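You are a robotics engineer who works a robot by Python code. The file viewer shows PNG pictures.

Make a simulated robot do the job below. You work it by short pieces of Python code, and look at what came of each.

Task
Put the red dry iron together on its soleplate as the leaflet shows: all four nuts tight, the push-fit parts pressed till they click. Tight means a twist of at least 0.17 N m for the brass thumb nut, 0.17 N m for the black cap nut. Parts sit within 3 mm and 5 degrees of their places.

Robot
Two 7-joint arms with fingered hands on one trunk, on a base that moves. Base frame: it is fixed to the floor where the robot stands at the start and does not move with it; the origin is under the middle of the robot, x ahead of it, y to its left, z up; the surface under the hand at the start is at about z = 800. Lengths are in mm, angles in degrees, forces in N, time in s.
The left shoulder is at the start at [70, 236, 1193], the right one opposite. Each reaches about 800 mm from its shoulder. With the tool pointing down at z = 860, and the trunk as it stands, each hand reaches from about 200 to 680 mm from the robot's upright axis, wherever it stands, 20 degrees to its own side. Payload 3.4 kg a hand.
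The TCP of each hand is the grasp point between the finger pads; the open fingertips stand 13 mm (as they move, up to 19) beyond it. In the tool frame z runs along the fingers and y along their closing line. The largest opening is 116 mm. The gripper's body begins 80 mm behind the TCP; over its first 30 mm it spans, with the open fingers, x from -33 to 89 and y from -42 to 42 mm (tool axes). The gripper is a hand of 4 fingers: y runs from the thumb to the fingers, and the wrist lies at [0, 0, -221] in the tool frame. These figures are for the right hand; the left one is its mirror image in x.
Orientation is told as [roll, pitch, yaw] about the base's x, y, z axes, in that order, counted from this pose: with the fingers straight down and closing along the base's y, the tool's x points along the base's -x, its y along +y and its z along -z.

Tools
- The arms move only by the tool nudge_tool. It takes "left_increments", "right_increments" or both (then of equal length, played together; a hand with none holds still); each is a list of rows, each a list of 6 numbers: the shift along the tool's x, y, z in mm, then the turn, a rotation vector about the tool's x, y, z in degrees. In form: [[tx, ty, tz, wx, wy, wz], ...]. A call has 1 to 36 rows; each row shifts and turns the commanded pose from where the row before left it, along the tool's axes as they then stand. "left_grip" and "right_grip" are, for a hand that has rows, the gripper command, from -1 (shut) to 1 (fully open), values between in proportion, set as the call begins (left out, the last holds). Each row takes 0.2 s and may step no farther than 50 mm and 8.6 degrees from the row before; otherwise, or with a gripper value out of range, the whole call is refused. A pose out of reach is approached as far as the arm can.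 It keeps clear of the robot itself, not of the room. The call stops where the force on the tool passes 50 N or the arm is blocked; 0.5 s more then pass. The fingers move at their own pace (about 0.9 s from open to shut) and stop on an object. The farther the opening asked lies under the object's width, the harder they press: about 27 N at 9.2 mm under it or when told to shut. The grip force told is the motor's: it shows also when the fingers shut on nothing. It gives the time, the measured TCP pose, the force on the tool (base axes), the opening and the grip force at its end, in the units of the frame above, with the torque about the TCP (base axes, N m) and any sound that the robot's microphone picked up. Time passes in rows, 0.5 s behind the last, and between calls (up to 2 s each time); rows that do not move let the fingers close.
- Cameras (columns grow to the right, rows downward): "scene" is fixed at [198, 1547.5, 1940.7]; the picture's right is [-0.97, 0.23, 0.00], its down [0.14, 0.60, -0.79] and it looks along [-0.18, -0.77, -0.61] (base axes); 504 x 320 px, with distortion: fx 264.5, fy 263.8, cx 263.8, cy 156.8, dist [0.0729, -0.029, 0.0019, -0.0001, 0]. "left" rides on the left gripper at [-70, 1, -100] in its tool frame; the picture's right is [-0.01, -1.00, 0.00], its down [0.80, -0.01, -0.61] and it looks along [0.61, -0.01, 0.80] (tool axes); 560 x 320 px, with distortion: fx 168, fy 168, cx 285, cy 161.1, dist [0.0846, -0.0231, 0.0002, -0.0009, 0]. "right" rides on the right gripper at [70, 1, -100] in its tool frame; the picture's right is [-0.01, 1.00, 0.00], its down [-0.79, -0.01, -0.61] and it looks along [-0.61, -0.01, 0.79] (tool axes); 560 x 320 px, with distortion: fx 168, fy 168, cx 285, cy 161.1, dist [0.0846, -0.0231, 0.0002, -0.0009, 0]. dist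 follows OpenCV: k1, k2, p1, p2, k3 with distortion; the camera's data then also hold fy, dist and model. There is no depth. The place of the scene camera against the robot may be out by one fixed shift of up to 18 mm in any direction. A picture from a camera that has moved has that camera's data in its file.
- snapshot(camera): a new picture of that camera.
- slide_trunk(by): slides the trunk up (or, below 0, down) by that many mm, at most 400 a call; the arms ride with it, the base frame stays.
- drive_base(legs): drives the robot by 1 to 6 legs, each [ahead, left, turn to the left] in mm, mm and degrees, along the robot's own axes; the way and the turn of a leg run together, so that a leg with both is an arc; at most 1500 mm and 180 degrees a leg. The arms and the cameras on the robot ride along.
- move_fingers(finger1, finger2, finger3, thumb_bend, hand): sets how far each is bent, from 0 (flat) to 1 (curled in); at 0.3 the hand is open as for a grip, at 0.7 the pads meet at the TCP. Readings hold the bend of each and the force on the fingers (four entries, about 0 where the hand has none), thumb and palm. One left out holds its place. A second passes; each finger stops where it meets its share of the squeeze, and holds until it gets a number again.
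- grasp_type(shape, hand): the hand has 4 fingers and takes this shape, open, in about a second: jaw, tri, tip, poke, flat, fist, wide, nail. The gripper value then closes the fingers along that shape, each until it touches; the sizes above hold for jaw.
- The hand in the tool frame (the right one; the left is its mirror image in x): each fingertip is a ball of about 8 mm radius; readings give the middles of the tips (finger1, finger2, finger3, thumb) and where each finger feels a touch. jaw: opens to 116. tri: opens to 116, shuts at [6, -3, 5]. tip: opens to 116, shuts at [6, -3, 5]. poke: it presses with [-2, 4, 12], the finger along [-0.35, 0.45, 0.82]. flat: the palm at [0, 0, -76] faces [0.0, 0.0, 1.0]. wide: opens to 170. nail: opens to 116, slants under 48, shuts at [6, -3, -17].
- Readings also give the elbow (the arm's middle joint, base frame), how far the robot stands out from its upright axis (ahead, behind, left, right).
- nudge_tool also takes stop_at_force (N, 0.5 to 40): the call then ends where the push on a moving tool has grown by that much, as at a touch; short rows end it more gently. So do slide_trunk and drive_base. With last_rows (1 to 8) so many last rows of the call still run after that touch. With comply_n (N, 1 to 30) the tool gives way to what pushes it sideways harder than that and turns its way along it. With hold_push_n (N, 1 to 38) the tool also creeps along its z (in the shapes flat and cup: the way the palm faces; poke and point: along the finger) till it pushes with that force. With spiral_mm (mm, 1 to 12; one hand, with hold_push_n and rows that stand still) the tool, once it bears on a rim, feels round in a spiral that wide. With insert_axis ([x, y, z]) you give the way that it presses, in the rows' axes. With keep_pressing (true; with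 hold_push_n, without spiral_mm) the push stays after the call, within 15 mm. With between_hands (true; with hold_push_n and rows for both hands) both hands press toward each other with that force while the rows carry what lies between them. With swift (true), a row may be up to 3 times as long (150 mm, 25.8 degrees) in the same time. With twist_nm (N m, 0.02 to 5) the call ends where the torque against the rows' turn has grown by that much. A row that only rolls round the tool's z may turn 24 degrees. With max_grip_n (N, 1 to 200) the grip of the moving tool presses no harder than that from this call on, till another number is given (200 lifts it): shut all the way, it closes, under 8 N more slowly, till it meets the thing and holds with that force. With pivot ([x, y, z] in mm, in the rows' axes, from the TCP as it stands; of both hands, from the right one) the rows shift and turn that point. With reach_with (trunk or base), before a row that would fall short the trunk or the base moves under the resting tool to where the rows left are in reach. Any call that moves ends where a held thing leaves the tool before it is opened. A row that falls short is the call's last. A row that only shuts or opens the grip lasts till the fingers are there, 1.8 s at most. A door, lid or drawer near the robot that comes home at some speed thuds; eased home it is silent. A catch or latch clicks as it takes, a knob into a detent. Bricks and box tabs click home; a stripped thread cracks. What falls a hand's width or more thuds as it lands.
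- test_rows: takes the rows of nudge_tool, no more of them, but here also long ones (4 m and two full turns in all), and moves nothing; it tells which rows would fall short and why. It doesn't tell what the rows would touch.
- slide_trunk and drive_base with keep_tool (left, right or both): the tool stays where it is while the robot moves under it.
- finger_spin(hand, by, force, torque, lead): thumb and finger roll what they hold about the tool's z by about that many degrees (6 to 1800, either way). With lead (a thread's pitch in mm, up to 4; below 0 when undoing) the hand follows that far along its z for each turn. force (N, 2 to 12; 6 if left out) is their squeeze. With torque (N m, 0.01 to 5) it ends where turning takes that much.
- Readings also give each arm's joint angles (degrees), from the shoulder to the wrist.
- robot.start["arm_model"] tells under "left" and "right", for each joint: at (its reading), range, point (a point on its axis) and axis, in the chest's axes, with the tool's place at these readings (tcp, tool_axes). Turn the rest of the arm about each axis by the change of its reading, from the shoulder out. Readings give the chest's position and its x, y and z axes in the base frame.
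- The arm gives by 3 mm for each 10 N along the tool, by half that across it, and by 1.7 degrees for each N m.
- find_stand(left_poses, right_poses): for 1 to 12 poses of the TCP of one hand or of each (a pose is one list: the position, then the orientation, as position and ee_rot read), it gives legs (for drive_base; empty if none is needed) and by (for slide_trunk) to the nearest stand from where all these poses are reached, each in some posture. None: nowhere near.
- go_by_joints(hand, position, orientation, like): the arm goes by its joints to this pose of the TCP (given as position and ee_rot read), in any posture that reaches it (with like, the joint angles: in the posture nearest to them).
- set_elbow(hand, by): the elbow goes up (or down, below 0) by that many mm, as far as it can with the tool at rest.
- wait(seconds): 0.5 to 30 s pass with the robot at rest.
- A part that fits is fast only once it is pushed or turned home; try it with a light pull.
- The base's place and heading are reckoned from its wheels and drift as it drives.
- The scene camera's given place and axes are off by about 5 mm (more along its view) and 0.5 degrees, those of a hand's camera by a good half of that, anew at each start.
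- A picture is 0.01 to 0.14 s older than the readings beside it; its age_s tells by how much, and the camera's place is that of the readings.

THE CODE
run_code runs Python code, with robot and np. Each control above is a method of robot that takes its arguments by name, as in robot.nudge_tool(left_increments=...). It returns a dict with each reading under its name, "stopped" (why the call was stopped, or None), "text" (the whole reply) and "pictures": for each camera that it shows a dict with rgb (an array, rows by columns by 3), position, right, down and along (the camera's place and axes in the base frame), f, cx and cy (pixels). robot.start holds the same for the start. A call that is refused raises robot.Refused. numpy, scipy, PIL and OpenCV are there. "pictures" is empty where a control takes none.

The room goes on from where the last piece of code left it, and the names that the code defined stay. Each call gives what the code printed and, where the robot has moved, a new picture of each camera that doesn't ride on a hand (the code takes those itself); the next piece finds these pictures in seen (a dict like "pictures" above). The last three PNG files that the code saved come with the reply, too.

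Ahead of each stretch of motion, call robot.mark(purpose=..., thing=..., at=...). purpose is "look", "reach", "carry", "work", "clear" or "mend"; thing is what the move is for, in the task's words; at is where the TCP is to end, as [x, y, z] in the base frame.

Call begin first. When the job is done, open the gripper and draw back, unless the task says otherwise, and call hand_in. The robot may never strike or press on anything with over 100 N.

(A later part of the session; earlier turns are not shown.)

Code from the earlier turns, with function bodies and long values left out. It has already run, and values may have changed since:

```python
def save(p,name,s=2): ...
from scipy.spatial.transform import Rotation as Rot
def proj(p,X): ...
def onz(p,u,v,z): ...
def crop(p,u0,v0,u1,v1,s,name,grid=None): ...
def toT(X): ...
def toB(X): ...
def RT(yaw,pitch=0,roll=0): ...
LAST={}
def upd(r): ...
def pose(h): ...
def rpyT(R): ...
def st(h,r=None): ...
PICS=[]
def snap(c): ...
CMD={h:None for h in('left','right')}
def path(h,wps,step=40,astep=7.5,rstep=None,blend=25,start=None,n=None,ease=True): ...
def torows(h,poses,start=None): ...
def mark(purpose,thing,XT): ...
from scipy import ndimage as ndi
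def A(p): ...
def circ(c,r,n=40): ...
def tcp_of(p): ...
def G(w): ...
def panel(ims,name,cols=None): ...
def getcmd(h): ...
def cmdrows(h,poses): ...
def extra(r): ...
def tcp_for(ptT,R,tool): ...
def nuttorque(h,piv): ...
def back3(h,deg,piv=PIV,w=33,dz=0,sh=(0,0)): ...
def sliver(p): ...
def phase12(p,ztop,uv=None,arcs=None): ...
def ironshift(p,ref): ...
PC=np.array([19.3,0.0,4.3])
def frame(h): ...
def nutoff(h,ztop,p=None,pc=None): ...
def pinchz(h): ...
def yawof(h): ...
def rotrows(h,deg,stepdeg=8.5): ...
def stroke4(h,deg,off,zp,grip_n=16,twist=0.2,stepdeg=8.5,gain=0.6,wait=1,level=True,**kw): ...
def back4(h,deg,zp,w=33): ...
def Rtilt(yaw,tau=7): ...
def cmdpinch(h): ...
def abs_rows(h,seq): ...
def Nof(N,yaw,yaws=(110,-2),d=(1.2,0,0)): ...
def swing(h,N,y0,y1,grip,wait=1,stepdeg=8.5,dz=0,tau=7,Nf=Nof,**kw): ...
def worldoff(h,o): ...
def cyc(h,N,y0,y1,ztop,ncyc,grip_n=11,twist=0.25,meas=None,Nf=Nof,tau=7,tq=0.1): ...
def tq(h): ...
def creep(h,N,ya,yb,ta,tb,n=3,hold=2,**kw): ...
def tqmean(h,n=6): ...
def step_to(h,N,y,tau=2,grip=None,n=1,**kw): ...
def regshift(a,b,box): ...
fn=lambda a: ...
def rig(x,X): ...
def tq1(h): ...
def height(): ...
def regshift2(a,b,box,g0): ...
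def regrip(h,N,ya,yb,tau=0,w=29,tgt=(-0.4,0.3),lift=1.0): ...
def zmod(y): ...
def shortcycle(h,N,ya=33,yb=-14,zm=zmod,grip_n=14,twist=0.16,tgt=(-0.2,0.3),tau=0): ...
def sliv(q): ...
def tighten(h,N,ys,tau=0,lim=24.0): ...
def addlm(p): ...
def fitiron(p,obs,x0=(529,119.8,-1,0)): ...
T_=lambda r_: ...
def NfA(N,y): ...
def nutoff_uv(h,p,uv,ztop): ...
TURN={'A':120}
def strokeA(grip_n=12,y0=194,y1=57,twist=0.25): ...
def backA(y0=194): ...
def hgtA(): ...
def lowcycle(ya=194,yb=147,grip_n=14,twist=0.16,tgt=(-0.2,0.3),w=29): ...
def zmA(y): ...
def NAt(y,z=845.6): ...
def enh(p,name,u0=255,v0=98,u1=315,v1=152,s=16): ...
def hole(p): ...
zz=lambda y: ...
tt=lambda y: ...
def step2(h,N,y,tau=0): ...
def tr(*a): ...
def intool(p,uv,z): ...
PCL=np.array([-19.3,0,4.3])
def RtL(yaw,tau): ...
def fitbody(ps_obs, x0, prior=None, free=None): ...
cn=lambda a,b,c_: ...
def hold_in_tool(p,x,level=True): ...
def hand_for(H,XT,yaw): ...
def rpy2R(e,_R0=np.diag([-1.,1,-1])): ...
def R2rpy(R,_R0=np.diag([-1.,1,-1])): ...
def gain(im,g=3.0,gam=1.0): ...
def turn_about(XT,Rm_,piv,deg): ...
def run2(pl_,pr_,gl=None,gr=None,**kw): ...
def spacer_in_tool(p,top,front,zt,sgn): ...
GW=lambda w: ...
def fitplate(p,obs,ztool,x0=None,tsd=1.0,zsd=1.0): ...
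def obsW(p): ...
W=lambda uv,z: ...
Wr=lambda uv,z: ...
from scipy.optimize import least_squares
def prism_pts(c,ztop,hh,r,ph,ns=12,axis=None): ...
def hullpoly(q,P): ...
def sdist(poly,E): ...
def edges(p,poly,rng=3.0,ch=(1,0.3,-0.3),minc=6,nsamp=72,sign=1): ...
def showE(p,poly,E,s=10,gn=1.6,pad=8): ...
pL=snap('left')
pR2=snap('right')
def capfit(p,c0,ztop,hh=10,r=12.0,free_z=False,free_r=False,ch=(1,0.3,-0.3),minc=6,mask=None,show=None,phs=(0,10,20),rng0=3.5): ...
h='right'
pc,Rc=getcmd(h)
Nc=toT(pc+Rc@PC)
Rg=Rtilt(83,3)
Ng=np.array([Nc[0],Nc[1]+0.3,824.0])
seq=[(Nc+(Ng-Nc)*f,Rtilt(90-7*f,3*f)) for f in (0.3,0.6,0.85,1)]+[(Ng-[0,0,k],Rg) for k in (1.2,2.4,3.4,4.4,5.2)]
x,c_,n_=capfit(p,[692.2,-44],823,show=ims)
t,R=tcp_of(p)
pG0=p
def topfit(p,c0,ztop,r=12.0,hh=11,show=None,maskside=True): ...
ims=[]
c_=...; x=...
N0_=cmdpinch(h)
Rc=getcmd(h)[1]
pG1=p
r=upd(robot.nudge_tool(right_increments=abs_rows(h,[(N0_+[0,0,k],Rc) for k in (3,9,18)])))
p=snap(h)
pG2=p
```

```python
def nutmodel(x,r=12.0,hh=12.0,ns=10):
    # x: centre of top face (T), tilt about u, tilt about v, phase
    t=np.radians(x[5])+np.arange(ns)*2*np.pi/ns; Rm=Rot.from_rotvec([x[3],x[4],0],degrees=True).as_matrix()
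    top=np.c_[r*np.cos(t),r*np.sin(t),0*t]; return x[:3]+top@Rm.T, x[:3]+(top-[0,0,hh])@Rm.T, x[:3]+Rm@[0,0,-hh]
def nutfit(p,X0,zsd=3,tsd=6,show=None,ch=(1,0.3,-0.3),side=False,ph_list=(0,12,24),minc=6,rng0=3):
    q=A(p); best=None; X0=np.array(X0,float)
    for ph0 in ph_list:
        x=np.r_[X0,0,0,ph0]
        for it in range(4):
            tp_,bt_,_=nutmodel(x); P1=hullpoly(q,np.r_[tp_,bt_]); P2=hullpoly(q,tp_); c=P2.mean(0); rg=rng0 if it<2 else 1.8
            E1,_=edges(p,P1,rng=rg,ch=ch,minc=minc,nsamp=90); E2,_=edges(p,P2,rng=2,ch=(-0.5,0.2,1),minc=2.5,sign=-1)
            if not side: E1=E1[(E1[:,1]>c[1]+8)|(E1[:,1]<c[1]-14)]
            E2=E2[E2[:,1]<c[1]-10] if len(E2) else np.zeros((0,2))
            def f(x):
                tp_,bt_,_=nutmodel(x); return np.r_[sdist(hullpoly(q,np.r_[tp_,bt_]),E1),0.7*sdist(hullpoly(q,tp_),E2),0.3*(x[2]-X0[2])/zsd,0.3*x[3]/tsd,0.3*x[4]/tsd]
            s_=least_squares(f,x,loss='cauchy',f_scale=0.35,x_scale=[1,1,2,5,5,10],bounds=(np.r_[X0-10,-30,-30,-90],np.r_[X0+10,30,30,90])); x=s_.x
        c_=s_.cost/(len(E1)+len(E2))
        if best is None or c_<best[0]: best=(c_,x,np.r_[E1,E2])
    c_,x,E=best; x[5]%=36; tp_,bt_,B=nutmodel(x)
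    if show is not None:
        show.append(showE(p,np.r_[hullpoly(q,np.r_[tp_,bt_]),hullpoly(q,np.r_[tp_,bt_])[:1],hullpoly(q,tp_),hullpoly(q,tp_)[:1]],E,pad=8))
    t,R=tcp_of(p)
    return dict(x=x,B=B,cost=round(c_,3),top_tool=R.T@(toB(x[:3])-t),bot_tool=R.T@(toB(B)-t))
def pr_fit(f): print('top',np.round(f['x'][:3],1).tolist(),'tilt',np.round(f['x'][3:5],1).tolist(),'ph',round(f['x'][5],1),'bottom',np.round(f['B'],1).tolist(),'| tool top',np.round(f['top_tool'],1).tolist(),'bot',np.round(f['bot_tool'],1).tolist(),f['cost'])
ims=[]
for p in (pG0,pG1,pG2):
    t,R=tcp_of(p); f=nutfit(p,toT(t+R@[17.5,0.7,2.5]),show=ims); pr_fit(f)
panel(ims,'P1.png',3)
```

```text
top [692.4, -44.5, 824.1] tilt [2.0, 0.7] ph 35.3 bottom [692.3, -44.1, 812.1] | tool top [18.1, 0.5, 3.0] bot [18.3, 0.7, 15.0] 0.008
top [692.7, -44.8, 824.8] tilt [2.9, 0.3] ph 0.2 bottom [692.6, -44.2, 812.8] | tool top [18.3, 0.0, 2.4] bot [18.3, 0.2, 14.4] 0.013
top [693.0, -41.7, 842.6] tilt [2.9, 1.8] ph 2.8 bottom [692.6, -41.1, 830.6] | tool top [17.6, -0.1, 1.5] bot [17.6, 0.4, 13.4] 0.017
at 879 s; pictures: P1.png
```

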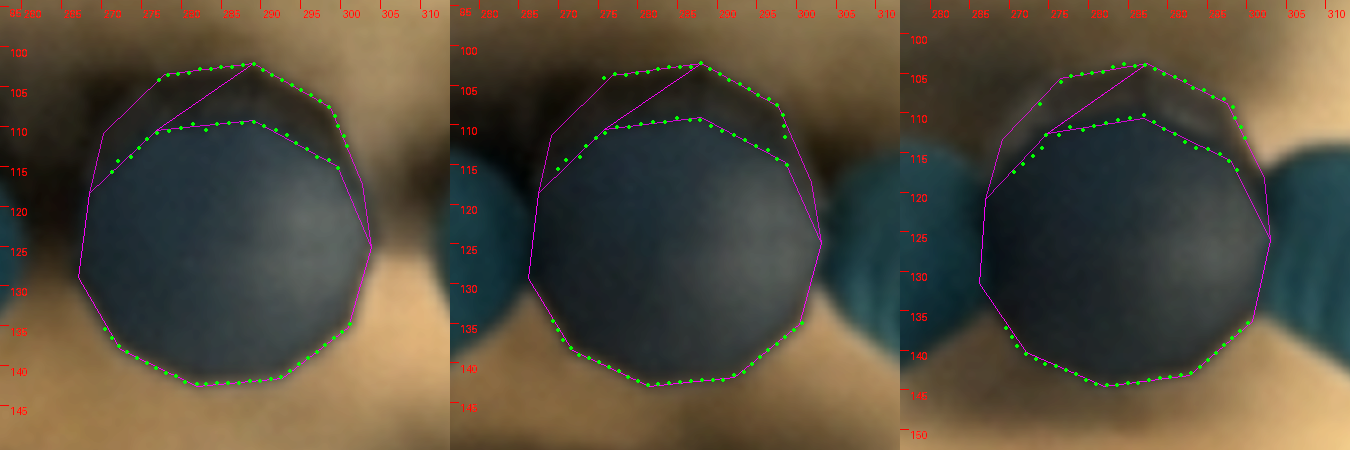

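```python
NBT=np.array([17.6,0.4,13.9])   # nut bottom in the tool (as the camera sees it)
YS=320
Rh=Rtilt(YS,3); Xh=tcp_for([528.5,118.5,879+26],Rh,NBT)
mark('carry','black cap nut',Xh)
wr=[(tcp_for([688,-38,885],Rtilt(110,3),PC),Rtilt(110,3)),(tcp_for([610,45,918],Rtilt(210,3),PC),Rtilt(210,3)),(tcp_for([560,92,920],Rtilt(270,3),PC),Rtilt(270,3)),(Xh,Rh)]
pr_=path('right',wr,astep=8.2)
wl=[(tcp_for([508,346,898],RT(120),PCL),RT(120)),(tcp_for([509,345,898],RT(30),PCL),RT(30)),(tcp_for([509.3,343,885],RtL(-25,3),PCL),RtL(-25,3)),(tcp_for([509.3,343,848],RtL(-54,3),PCL),RtL(-54,3))]
pl_=path('left',wl,n=len(pr_))
print(len(pr_))
tx=robot.test_rows(left_increments=cmdrows('left',pl_),right_increments=cmdrows('right',pr_)); print(tx['text'][:900])
print(max(np.linalg.norm(r_[3:]) for r_ in cmdrows('left',pl_)),max(np.linalg.norm(r_[3:]) for r_ in cmdrows('right',pr_)))
```

```text
30
every row is in reach
left fingertips at the last pose, as now bent (base frame): [[623.0, 152.0, 845.0], [613.0, 189.0, 847.0], [561.0, 174.0, 847.0], [572.0, 139.0, 846.0]]
right fingertips at the last pose, as now bent (base frame): [[549.0, -64.0, 914.0], [560.0, -101.0, 916.0], [551.0, -107.0, 916.0], [520.0, -81.0, 914.0]]
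6.941339620936151 8.06465048257055
at 879 s; pictures: scene
```

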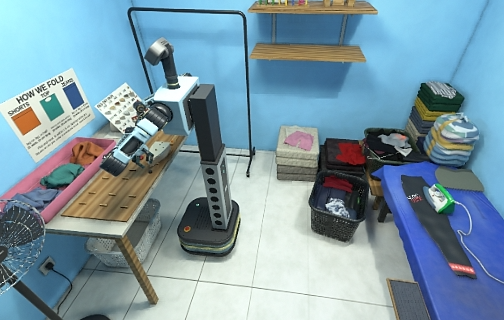

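```python
f=nutfit(pL,[509.2,342.9,822.5],side=True); pr_fit(f); ph=f['x'][5]
yl=[ph+18+36*k-90 for k in range(-4,4)]; YL=min(yl,key=lambda y:abs(y+56)); print(YL)
wl=[(tcp_for([508,346,898],RT(120),PCL),RT(120)),(tcp_for([509,345,898],RT(30),PCL),RT(30)),(tcp_for([509.3,343,885],RtL(-25,3),PCL),RtL(-25,3)),(tcp_for([509.3,343,848],RtL(YL,3),PCL),RtL(YL,3))]
pl_=path('left',wl,n=len(pr_))
r=run2(pl_,pr_,gl=G(35))
pL=snap('left'); pH=snap('right'); save(pL,'l.png',3); save(pH,'r.png',3)
```

```text
top [509.5, 342.6, 821.8] tilt [-1.2, -1.7] ph 26.7 bottom [509.8, 342.4, 809.8] | tool top [-17.9, 4.2, 64.9] bot [-17.4, 4.2, 76.9] 0.009
-45.30878653883436
left t 885.6 T [495.6 357.2 849.9] rpyT [ -0.3   3.2 -45.4] F [-0.   0.4 -0.1] Tq [-0.02, 0.02, 0.03] w 35.8 ff 0.0 [0.0, 0.0, 0.0, 0.0, 0.0, 0.1] q [69.0, 48.0, -115.0, 131.0, -126.0, 74.0, -43.0] stopped None
right t 885.6 T [540.7 108.2 920.1] rpyT [ -0.2  -3.  -40.1] F [ 0.5 -0.1  0.3] Tq [0.02, -0.0, -0.04] w 14.6 ff 10.1 [8.6, 0.0, 0.0, 0.1, 8.6, 0.1] q [73.0, 41.0, -102.0, 131.0, -117.0, 84.0, -137.0] stopped None
at 886 s; pictures: scene, l.png, r.png
```

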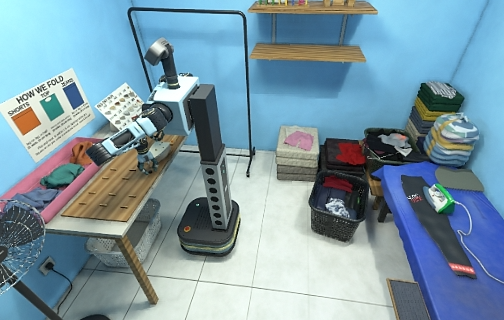

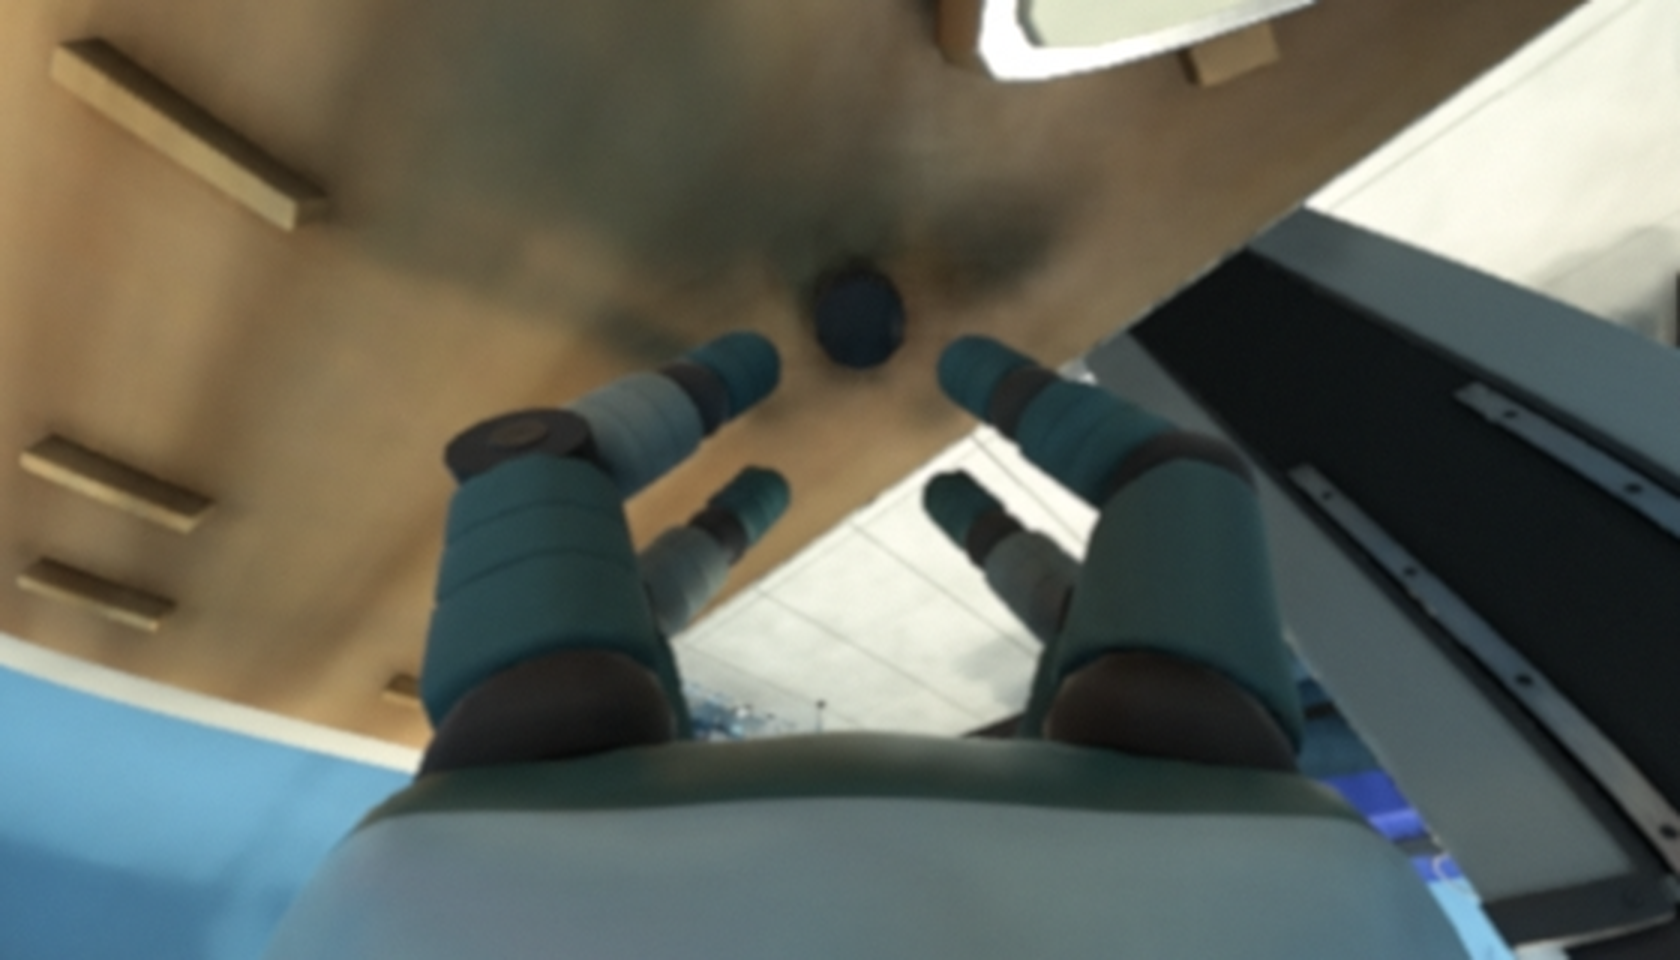

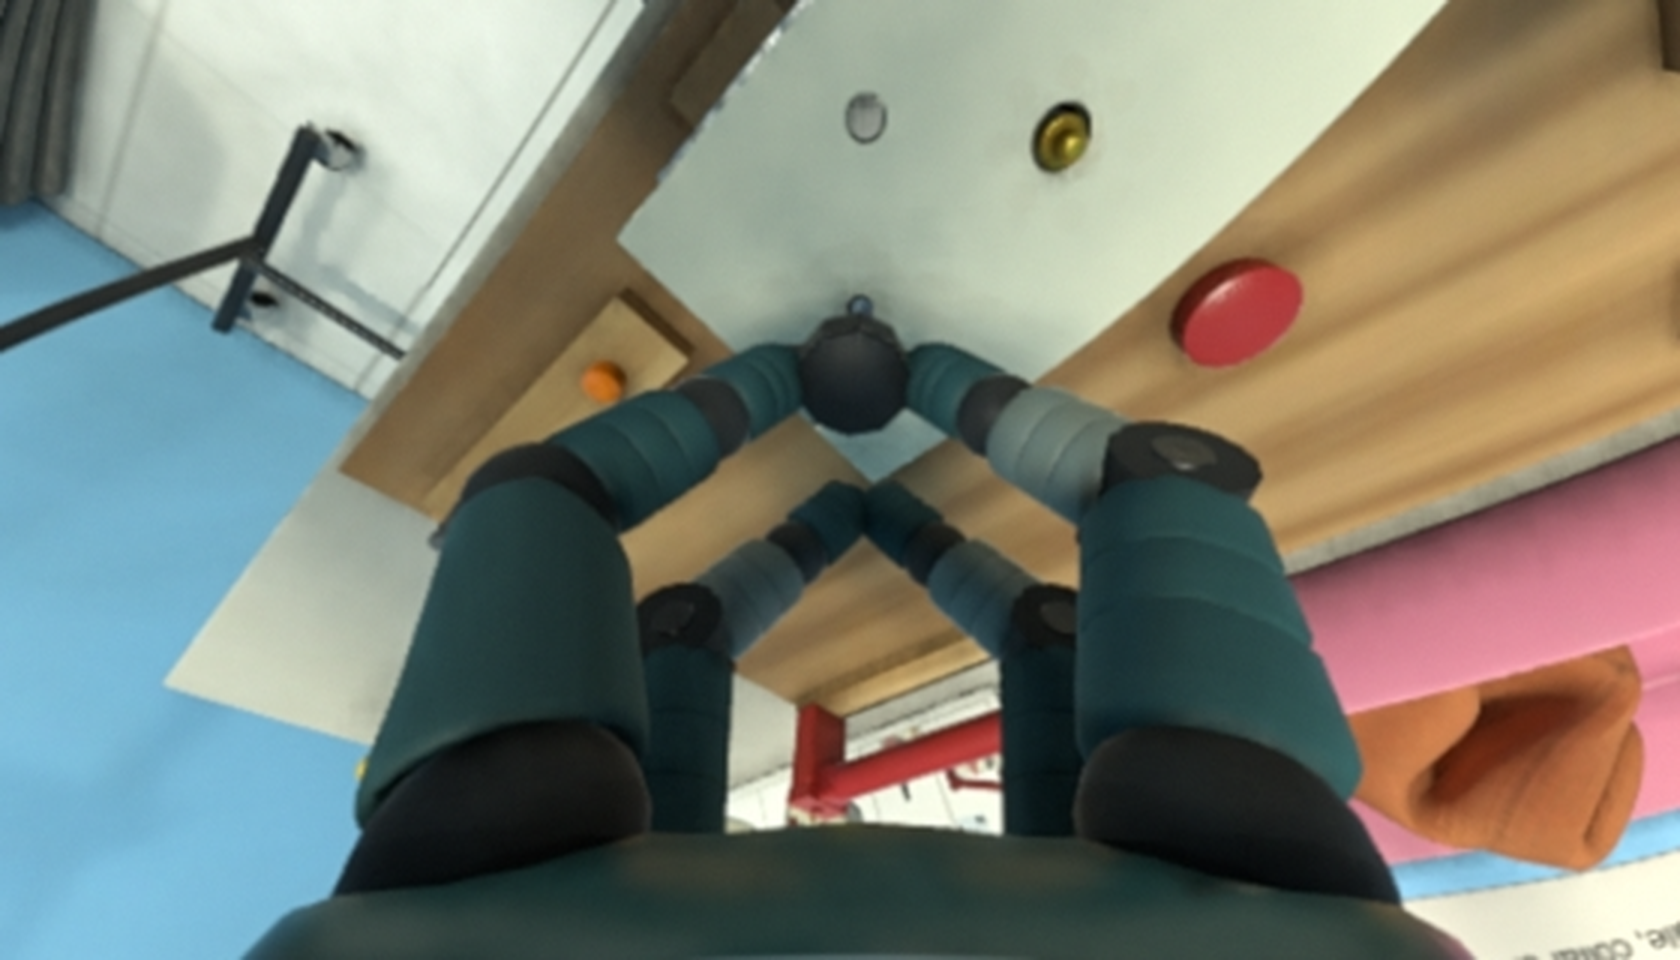

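```python
ims=[gain(crop(pH,272,88,302,118,15,None,5),1.2),crop(pH,339,31,369,61,15,None,5),crop(pH,274,24,304,54,15,None,5),crop(PICS[470],98,208,128,238,15,None,5)]
panel(ims,'P1.png',4)
ims=[]; t,R=tcp_of(pH); f=nutfit(pH,toT(t+R@[17.6,0,2]),show=ims,ch=(0.3,0.4,0.3)); pr_fit(f); panel(ims,'P2.png',1)
print(toT(t),rpyT(R))
```

```text
top [526.7, 117.8, 918.7] tilt [-1.2, -1.5] ph 24.5 bottom [527.0, 117.6, 906.7] | tool top [17.9, -0.3, 0.6] bot [18.1, -0.2, 12.6] 0.015
[540.6 106.5 920.2] [ -0.1  -3.  -40.1]
at 886 s; pictures: P1.png, P2.png
```

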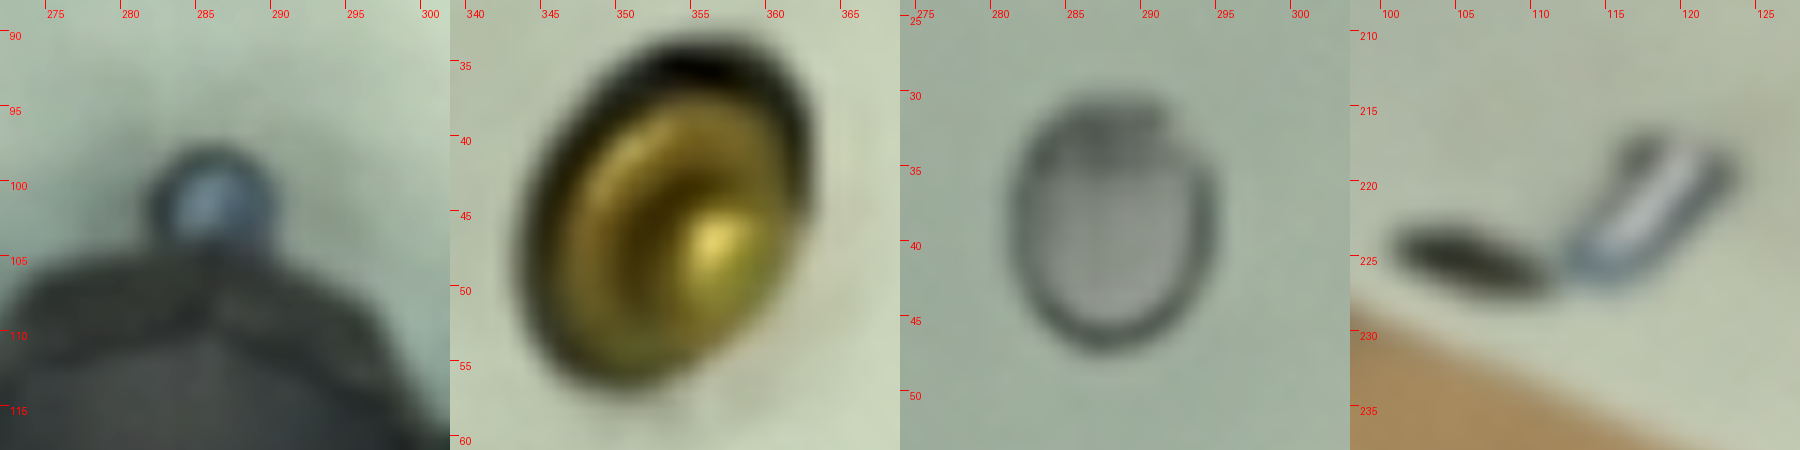

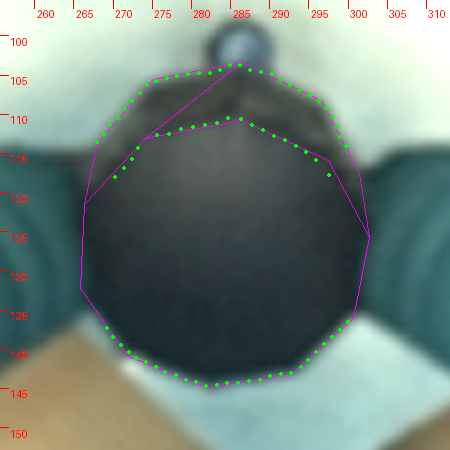

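```python
def holefit(p,uv,z,r0,show=None,mask=None,ch=(0.33,0.33,0.33),minc=4,sign=1,fixr=False,rng0=3):
    q=A(p); c=toT(onz(q,*uv,z)); x=np.r_[c[:2],r0]
    mk=lambda x:hullpoly(q,circ([x[0],x[1],z],r0 if fixr else x[2],25)[:-1])
    for it in range(4):
        E,W=edges(p,mk(x),rng=rng0 if it<1 else 1.8,ch=ch,minc=minc,nsamp=48,sign=sign)
        if mask is not None: E=E[mask(E)]
        x=least_squares(lambda x:np.r_[sdist(mk(x),E),0.01*(x[2]-r0)],x,loss='cauchy',f_scale=0.3).x
    if show is not None: show.append(showE(p,mk(x),E,gn=1.1,pad=5))
    return x
ims=[]
hs_=holefit(pH,(286.2,102),871,3.5,ims,mask=lambda E:E[:,1]<104.3); hc_=holefit(pH,(353.5,45.5),871,6.5,ims); hl_=holefit(pH,(288.3,39),871,4.3,ims)
print(np.round([hs_,hc_,hl_],2).tolist(), 'R-C',np.linalg.norm(hs_[:2]-hc_[:2]))
panel(ims,'P1.png',3)
q=A(PICS[470]); b=toT(onz(q,120,219.3,871)); print('base',b,[ (z,toT(onz(q,114.3,225.3,z))) for z in (877,879,881,883)])
print('shaft tip',[(z,toT(onz(A(pH),356.3,48,z))) for z in (874,876.5,879)])
```

```text
Traceback (most recent call last):
  File "code330", line 7, in holefit
    x=least_squares(lambda x:np.r_[sdist(mk(x),E),0.01*(x[2]-r0)],x,loss='cauchy',f_scale=0.3).x
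      ~~~~~~~~~~~~~^^^^^^^^^^^^^^^^^^^^^^^^^^^^^^^^^^^^^^^^^^^^^^^^^^^^^^^^^^^^^^^^^^^^^^^^^^^
  File "code330", line 7, in <lambda>
    x=least_squares(lambda x:np.r_[sdist(mk(x),E),0.01*(x[2]-r0)],x,loss='cauchy',f_scale=0.3).x
                                         ~~^^^
  File "code330", line 3, in <lambda>
    mk=lambda x:hullpoly(q,circ([x[0],x[1],z],r0 if fixr else x[2],25)[:-1])
                ~~~~~~~~^^^^^^^^^^^^^^^^^^^^^^^^^^^^^^^^^^^^^^^^^^^^^^^^^^^^
  File "code318", line 8, in hullpoly
    w=proj(q,toB(P)); H=ConvexHull(w); return w[H.vertices]
                        ~~~~~~~~~~^^^
ValueError: Points cannot contain NaN
at 886 s; pictures: none, as the robot has not moved
```

```python
def holefit(p,uv,z,r0,show=None,mask=None,ch=(0.33,0.33,0.33),minc=4,sign=1,fixr=False,rng0=3):
    q=A(p); c=toT(onz(q,*uv,z)); x=np.zeros(3)
    mk=lambda x:hullpoly(q,circ([c[0]+x[0],c[1]+x[1],z],r0+(0 if fixr else x[2]),25)[:-1])
    for it in range(4):
        E,W=edges(p,mk(x),rng=rng0 if it<1 else 1.8,ch=ch,minc=minc,nsamp=48,sign=sign)
        if mask is not None: E=E[mask(E)]
        x=least_squares(lambda x:np.r_[sdist(mk(x),E),0.01*x[2]],x,loss='cauchy',f_scale=0.3,bounds=([-6,-6,-r0*0.5],[6,6,r0*0.5])).x
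    if show is not None: show.append(showE(p,mk(x),E,gn=1.1,pad=5))
    return x+np.r_[c[:2],r0]
ims=[]
hs_=holefit(pH,(286.2,102),871,3.5,ims,mask=lambda E:E[:,1]<104.3); hc_=holefit(pH,(353.5,45.5),871,6.5,ims); hl_=holefit(pH,(288.3,39),871,4.3,ims)
print(np.round([hs_,hc_,hl_],2).tolist(), 'R-C',np.linalg.norm(hs_[:2]-hc_[:2]))
panel(ims,'P1.png',3)
q=A(PICS[470]); b=toT(onz(q,120,219.3,871)); print('base',b,[ (z,toT(onz(q,114.3,225.3,z))) for z in (877,879,881,883)])
print('shaft tip',[(z,toT(onz(A(pH),356.3,48,z))) for z in (874,876.5,879)])
```

```text
[[528.79, 117.95, 3.83], [529.74, 177.52, 6.5], [497.57, 146.23, 4.64]] R-C 59.58319685687656
base [529.3 123.7 871. ] [(877, array([529.9, 120.6, 877. ])), (879, array([528.8, 125.1, 879. ])), (881, array([527.7, 129.5, 881. ])), (883, array([526.6, 133.9, 883. ]))]
shaft tip [(874, array([531.3, 178. , 874. ])), (876.5, array([530.5, 177.6, 876.5])), (879, array([529.7, 177.2, 879. ]))]
at 886 s; pictures: P1.png
```

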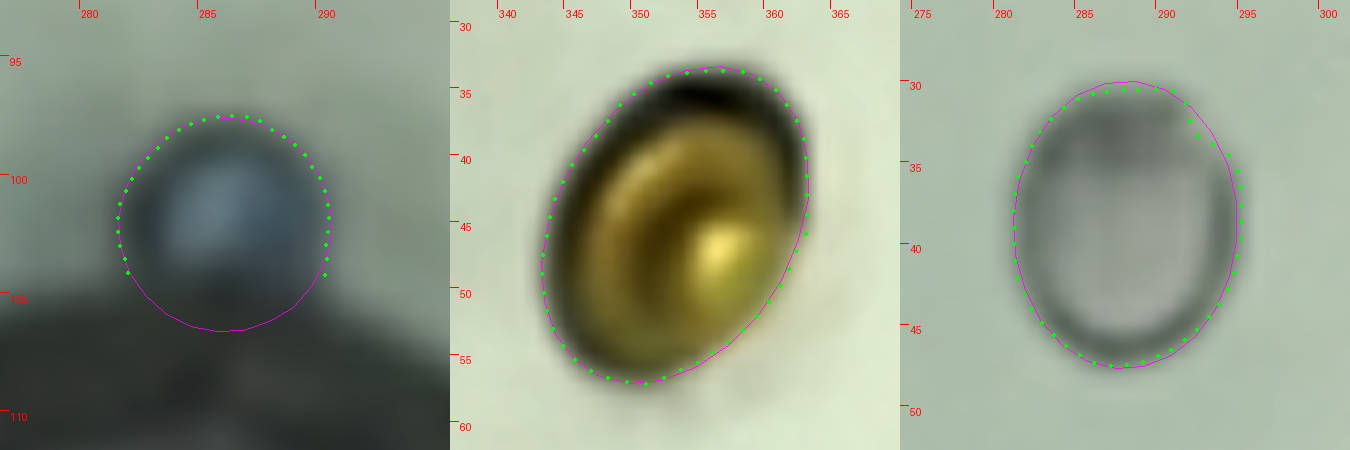

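```python
ZP=871.5
def studR(p,uvC,uvL,show=None):
    c=holefit(p,uvC,ZP,6.5,show); l=holefit(p,uvL,ZP,4.6,show); return c,l
hc_,hl_=studR(pH,(353.5,45.5),(288.3,39)); hs_=holefit(pH,(286.2,102),ZP,3.5,None,mask=lambda E:E[:,1]<104.3)
zc=lambda a:complex(a[0],a[1])
Sst=zc(hs_)+complex(0.2,0.2); KR=(Sst-zc(hc_))/(zc(hl_)-zc(hc_)); print(Sst,KR)
NBT=np.array([17.75,0.0,13.3])
t,R=tcp_of(pH); nb=toT(t+R@NBT); d=np.array([Sst.real-nb[0],Sst.imag-nb[1],883.0-nb[2]]); print(nb,d)
N0_=cmdpinch(h); Rc=getcmd(h)[1]
mark('carry','black cap nut',toT(t)+d)
seq=[(N0_+d*[min(1,f*1.6),min(1,f*1.6),f],Rc) for f in (0.3,0.62,0.88,1)]
r=upd(robot.nudge_tool(right_increments=abs_rows(h,seq))); CMD[h]=None; st(h); extra(r)
p=snap(h); pH2=p; q=A(p); ims=[]
c,l=studR(p,proj(q,toB([*hc_[:2],ZP])),proj(q,toB([*hl_[:2],ZP])),ims); S2=zc(c)+KR*(zc(l)-zc(c))
t,R=tcp_of(p); f=nutfit(p,toT(t+R@[17.6,0,1.5]),show=ims,ch=(0.3,0.4,0.3)); pr_fit(f); print('stud',S2,'nut',toT(t+R@NBT),c,l)
panel(ims,'P1.png',3); save(p,'r.png',2)
```

```text
(528.8417475814749+118.27209408306132j) (0.9343631231925896+0.9367999985329031j)
[527.5 117.5 906. ] [  1.3   0.8 -23. ]
right t 886.8 T [542.1 108.9 897.7] rpyT [ -0.3  -3.  -40.1] F [ 0.6  0.  -0.4] Tq [0.03, 0.0, 0.02] w 14.6 ff 9.3 [8.5, 0.0, 0.0, 0.0, 8.5, 0.0] q [71.0, 40.0, -104.0, 129.0, -120.0, 82.0, -137.0] stopped None
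top [526.4, 119.9, 897.5] tilt [-1.3, -1.6] ph 24.5 bottom [526.7, 119.6, 885.5] | tool top [18.1, -0.4, 0.2] bot [18.2, -0.4, 12.2] 0.012
stud (527.7937857939683+119.50953356061959j) nut [527.3 119.5 884.5] [528.7 179.3   6.6] [496.2 147.8   4.6]
at 887 s; pictures: scene, P1.png, r.png
```

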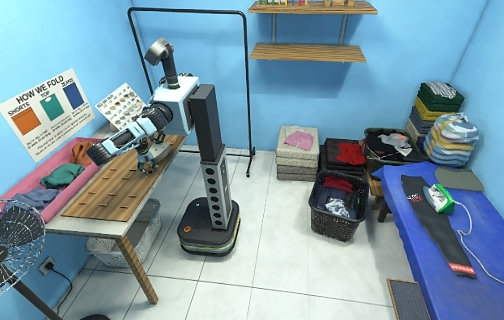

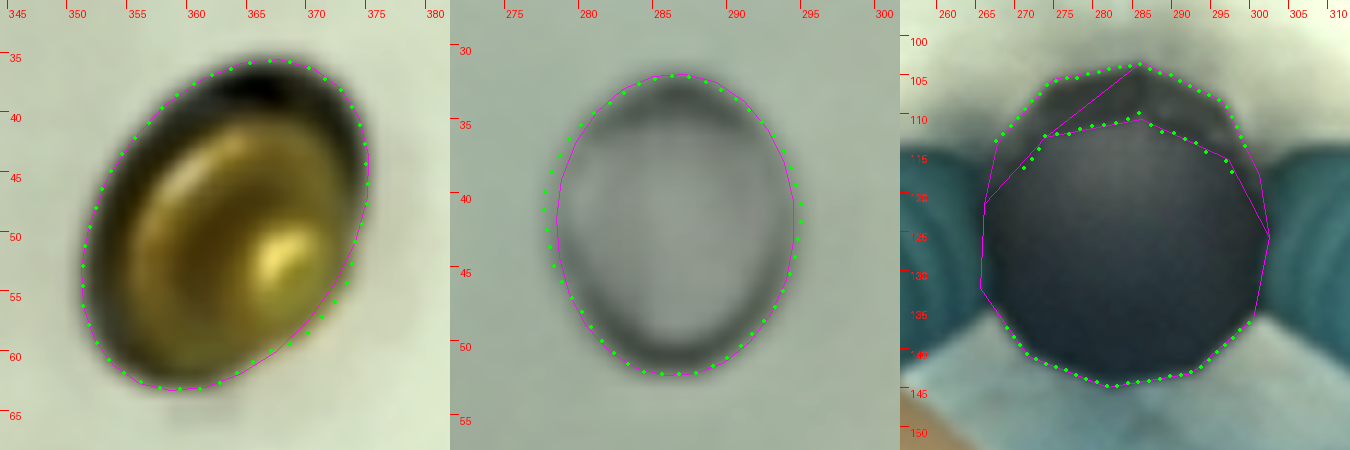

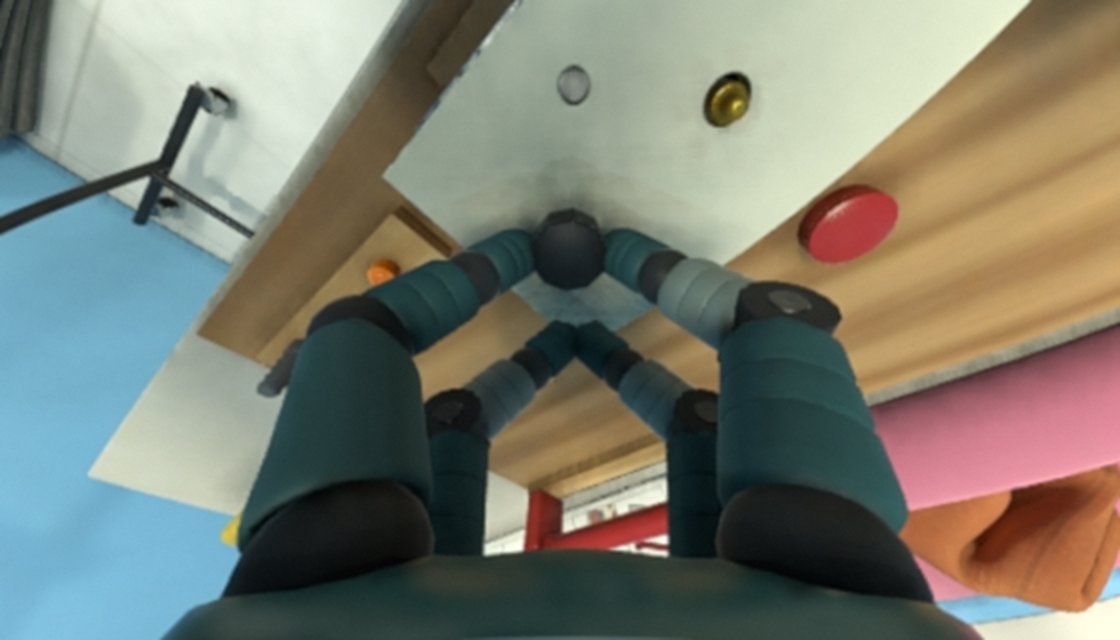

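```python
N0_=cmdpinch(h); Rc=getcmd(h)[1]; print(N0_)
mark('carry','black cap nut',toT(pose(h)[0])+[0.7,0,-10])
seq=[(N0_+[0.7,0,-k],Rc) for k in (1.5,3,4,5,6,7,8,9,10,11,12)]
r=upd(robot.nudge_tool(right_increments=abs_rows(h,seq),stop_at_force=2.5)); CMD[h]=None; st(h); extra(r); print(cmdpinch(h))
def lookR(show=True):
    global hc_,hl_
    p=snap(h); q=A(p); ims=[]
    c,l=studR(p,proj(q,toB([*hc_[:2],ZP])),proj(q,toB([*hl_[:2],ZP])),ims); S2=zc(c)+KR*(zc(l)-zc(c))
    t,R=tcp_of(p); f=nutfit(p,toT(t+R@[17.6,0,1.0]),show=ims,ch=(0.3,0.4,0.3)); pr_fit(f); print('stud',np.round(S2,2),'CL',round(abs(zc(c)-zc(l)),2))
    panel(ims,'P1.png',3); return p
pH3=lookR()
```

```text
[527.9 120.5 891.2]
right t 889.5 T [543.  109.9 889.2] rpyT [ -0.1  -2.8 -40.1] F [-0.3  0.6  1.6] Tq [-0.01, 0.01, 0.03] w 14.6 ff 10.2 [9.0, 0.1, 0.0, 0.0, 8.7, 0.2] q [70.0, 40.0, -104.0, 128.0, -122.0, 81.0, -137.0] stopped stopped in row 11 (right hand): the force on the tool changed by as much as was asked; the commanded pose now lies on the row's line, as far along as the tool got
[528.5 120.4 882.7]
top [524.9, 119.5, 889.0] tilt [-4.1, -3.6] ph 25.9 bottom [525.6, 118.7, 877.0] | tool top [18.7, -0.3, -0.7] bot [18.2, -0.4, 11.3] 0.014
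stud (525.58+116.67j) CL 46.33
at 889 s; pictures: scene, P1.png
```

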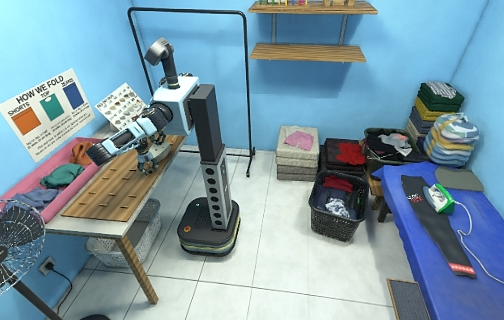

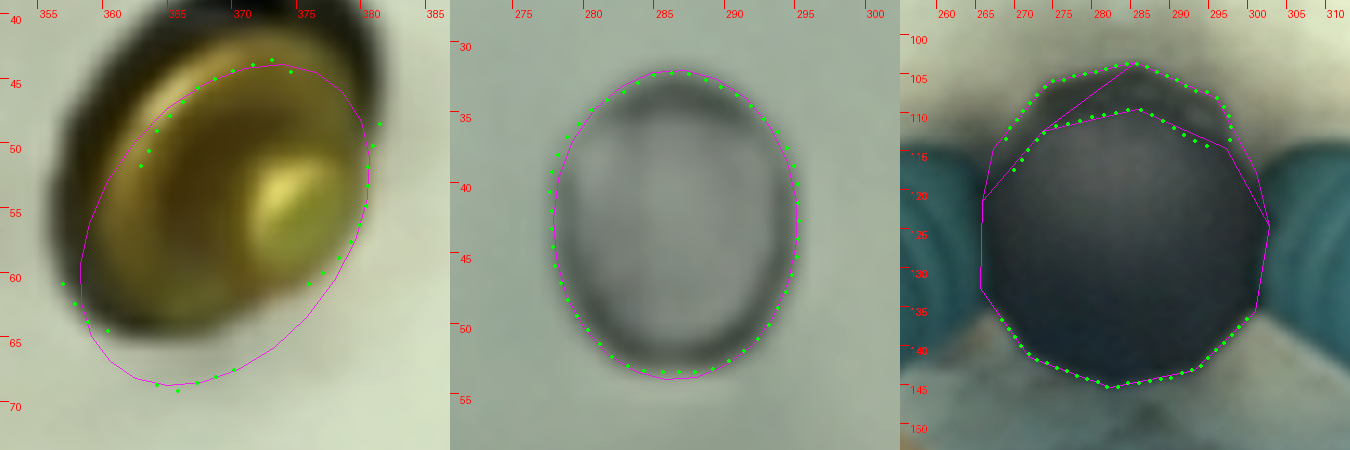

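```python
def holefit2(p,XT,z,r0,show=None,srch=4,**kw):
    # coarse search: darkest disc against its ring, then the edge fit
    q=A(p); g=p['rgb'].astype(np.float32).mean(2); best=None
    for du in np.arange(-srch,srch+.1,0.8):
        for dv in np.arange(-srch,srch+.1,0.8):
            c=[XT[0]+du,XT[1]+dv,z]; wi=proj(q,toB(circ(c,r0-0.8,24))); wo=proj(q,toB(circ(c,r0+1.0,24)))
            s=ndi.map_coordinates(g,[wo[:,1],wo[:,0]],order=1,mode='nearest').mean()-ndi.map_coordinates(g,[wi[:,1],wi[:,0]],order=1,mode='nearest').mean()
            if best is None or s>best[0]: best=(s,c)
    return holefit(p,proj(q,toB(best[1])),z,r0,show,rng0=2,**kw)
def lookR(p=None):
    p=p or snap(h); q=A(p); ims=[]
    c=holefit2(p,hc_,ZP,6.5,ims); l=holefit2(p,hl_,ZP,4.6,ims); S2=zc(c)+KR*(zc(l)-zc(c))
    t,R=tcp_of(p); f=nutfit(p,toT(t+R@[17.6,0,1.0]),show=ims,ch=(0.3,0.4,0.3)); pr_fit(f); print('stud',np.round(S2,2),'CL',round(abs(zc(c)-zc(l)),2),c,l,'cam',toT(q['position']))
    panel(ims,'P1.png',3); return p
for p in (pH,pH2,pH3): lookR(p)
```

```text
top [526.7, 117.8, 918.7] tilt [-1.2, -1.5] ph 24.6 bottom [527.0, 117.6, 906.7] | tool top [17.9, -0.3, 0.6] bot [18.1, -0.2, 12.6] 0.015
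stud (528.84+118.27j) CL 44.72 [529.6 177.4   6.5] [497.5 146.3   4.6] cam [ 486.3  153.7 1013.7]
top [526.4, 119.9, 897.5] tilt [-1.3, -1.6] ph 24.5 bottom [526.7, 119.6, 885.5] | tool top [18.1, -0.4, 0.2] bot [18.2, -0.4, 12.2] 0.012
stud (527.79+119.51j) CL 45.17 [528.7 179.3   6.6] [496.2 147.8   4.6] cam [486.3 155.8 992.3]
top [524.9, 119.5, 889.0] tilt [-4.1, -3.6] ph 25.9 bottom [525.6, 118.7, 877.0] | tool top [18.7, -0.3, -0.7] bot [18.2, -0.4, 11.3] 0.014
stud (526.01+119.21j) CL 44.81 [526.8 178.5   6.5] [494.7 147.3   4.6] cam [485.4 154.9 982.9]
at 889 s; pictures: P1.png
```

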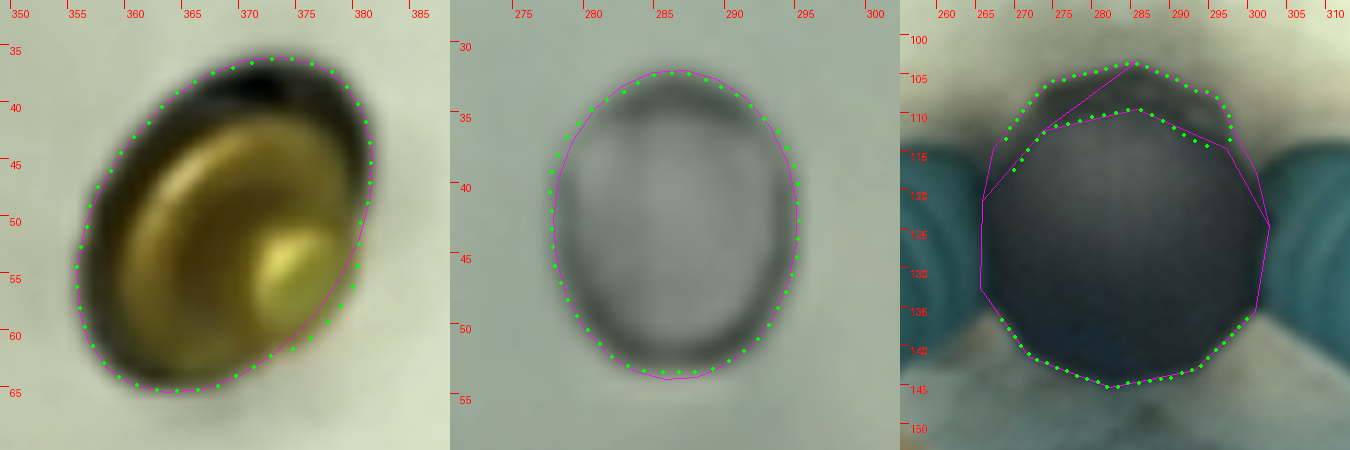

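```python
SG={'right':1,'left':-1}; PCH={'right':PC,'left':PCL}
def RH(h,y,tau=3): return Rtilt(y,tau) if h=='right' else RtL(y,tau)
def cmdpt(h,P): pc,Rc=getcmd(h); return toT(pc+Rc@P)
def rows_piv(h,seq,P): return torows(h,[(toB(N_)-R_@P,R_) for N_,R_ in seq],start=getcmd(h))
def tqn(h,P): return nuttorque(h,P)
def stroke(h,P,y0,y1,wait=0,dN=(0,0,0),dz=0,grip_n=11,twist=0.15,dEnd=(0,0),stepdeg=8.5):
    N0_=cmdpt(h,P)+np.array(dN,float); n=int(np.ceil(abs(y1-y0)/stepdeg)); assert n+wait<=36
    seq=[(N0_,RH(h,y0))]*wait+[(N0_+np.r_[np.array(dEnd)*f,dz*f],RH(h,y0+(y1-y0)*f)) for f in np.arange(1,n+1)/n]
    ya=rpyT(pose(h)[1])[2]
    r=upd(robot.nudge_tool(**{h+'_increments':rows_piv(h,seq,P),h+'_grip':-1},max_grip_n=grip_n,twist_nm=twist)); CMD[h]=None; t,R=pose(h)
    yb=rpyT(R)[2]; turned=(ya-yb)%360
    print('STROKE t',LAST['clock'],'pivot',toT(t+R@P),'yaw',yb,'turned',round(turned,1),'F',toT(LAST[h+'_force']),'tq',tqn(h,P),LAST[h+'_finger forces'],'q',np.round(LAST[h+'_joint angles']).tolist(),r['stopped']); extra(r); return r,turned
mark('work','black cap nut',toT(pose(h)[0]))
P1=np.array([19.3,-1.4,4.3]); Rn_=pose(h)[1]; dN=toT(Rn_@[-0.6,0.4,0]); dN[2]=-0.3
r,tn=stroke(h,P1,320,35,dN=dN,dz=-0.6,grip_n=10,twist=0.12); TURN['R']=tn
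p=snap(h); save(p,'r.png',2); pH4=p
ims=[]; t,R=tcp_of(p); f=nutfit(p,toT(t+R@[17.6,0,1.0]),show=ims,ch=(0.3,0.4,0.3)); pr_fit(f); panel(ims,'P1.png',1)
```

```text
STROKE t 896.9 pivot [527.7 119.6 883.2] yaw 35.400000000000006 turned 284.5 F [0.3 0.2 1. ] tq -0.011 [8.9, 0.0, 0.1, 0.0, 9.2, 0.0] q [31.0, 36.0, -68.0, 127.0, -139.0, 99.0, 130.0] None
top [527.0, 119.1, 888.0] tilt [1.2, -5.1] ph 31.2 bottom [528.0, 119.4, 876.0] | tool top [18.4, -0.7, -0.7] bot [18.0, -1.0, 11.3] 0.013
at 897 s; pictures: scene, r.png, P1.png
```

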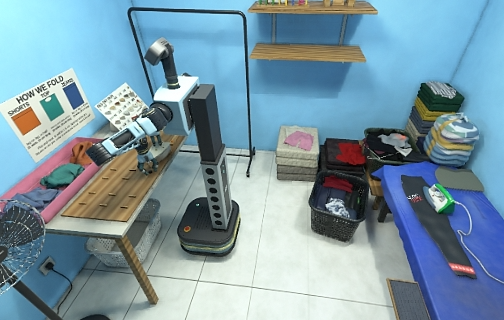

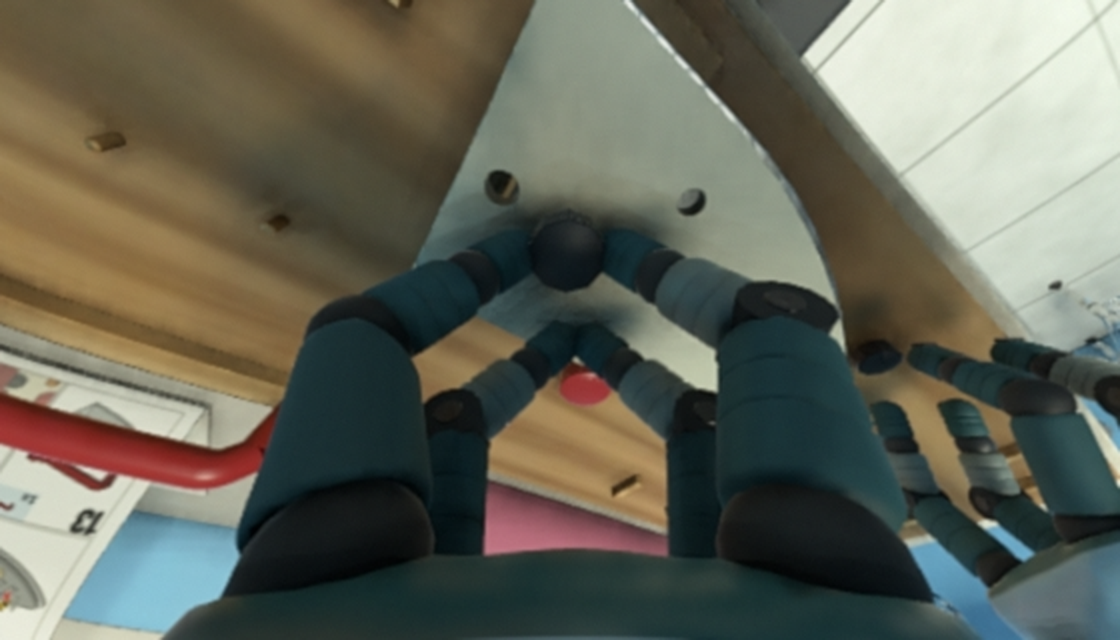

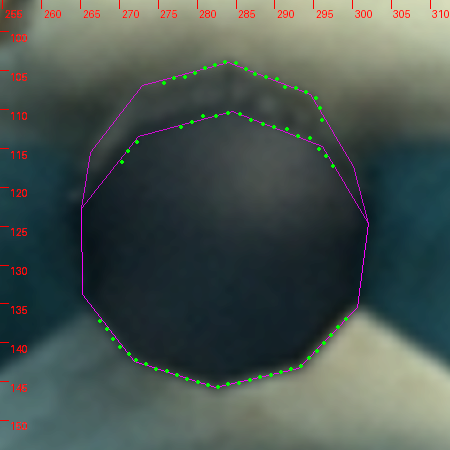

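```python
r=upd(robot.nudge_tool(right_increments=[[0,0,0,0,0,0]],right_grip=G(30))); CMD[h]=None; st(h); extra(r); print(LAST['right_fingertips'])
p=snap(h); pH5=p; ims=[]; t,R=tcp_of(p)
f=nutfit(p,toT(t+R@[17.6,0,1.0]),show=ims,ch=(0.3,0.4,0.3)); pr_fit(f)
hh_=holefit2(p,[528,94.5],ZP,5,ims); l=holefit2(p,hl_,ZP,4.6,ims); print(hh_,l,np.linalg.norm(hh_[:2]-l[:2]))
ims.append(gain(crop(p,256,95,316,155,7.5,None,10),1.8)); panel(ims,'P1.png',4)
```

```text
right t 898.1 T [542.4 131.8 888.3] rpyT [-0.2 -3.1 35.4] F [0.  0.8 0.1] Tq [0.0, -0.03, 0.04] w 30.0 ff 0.1 [0.0, 0.1, 0.0, 0.0, 0.0, 0.0] q [31.0, 36.0, -68.0, 127.0, -139.0, 99.0, 130.0] stopped None
[[19.8, 23.1, 4.2], [-19.6, 22.5, 4.4], [-19.7, -22.5, 5.3], [18.8, -23.7, 4.8]]
top [529.2, 120.0, 883.5] tilt [-0.9, -1.5] ph 22.9 bottom [529.5, 119.8, 871.5] | tool top [16.3, -1.2, 3.7] bot [16.8, -1.5, 15.7] 0.006
[526.1  93.1   5.5] [495.  145.6   4.5] 61.1006502306431
at 898 s; pictures: scene, P1.png
```

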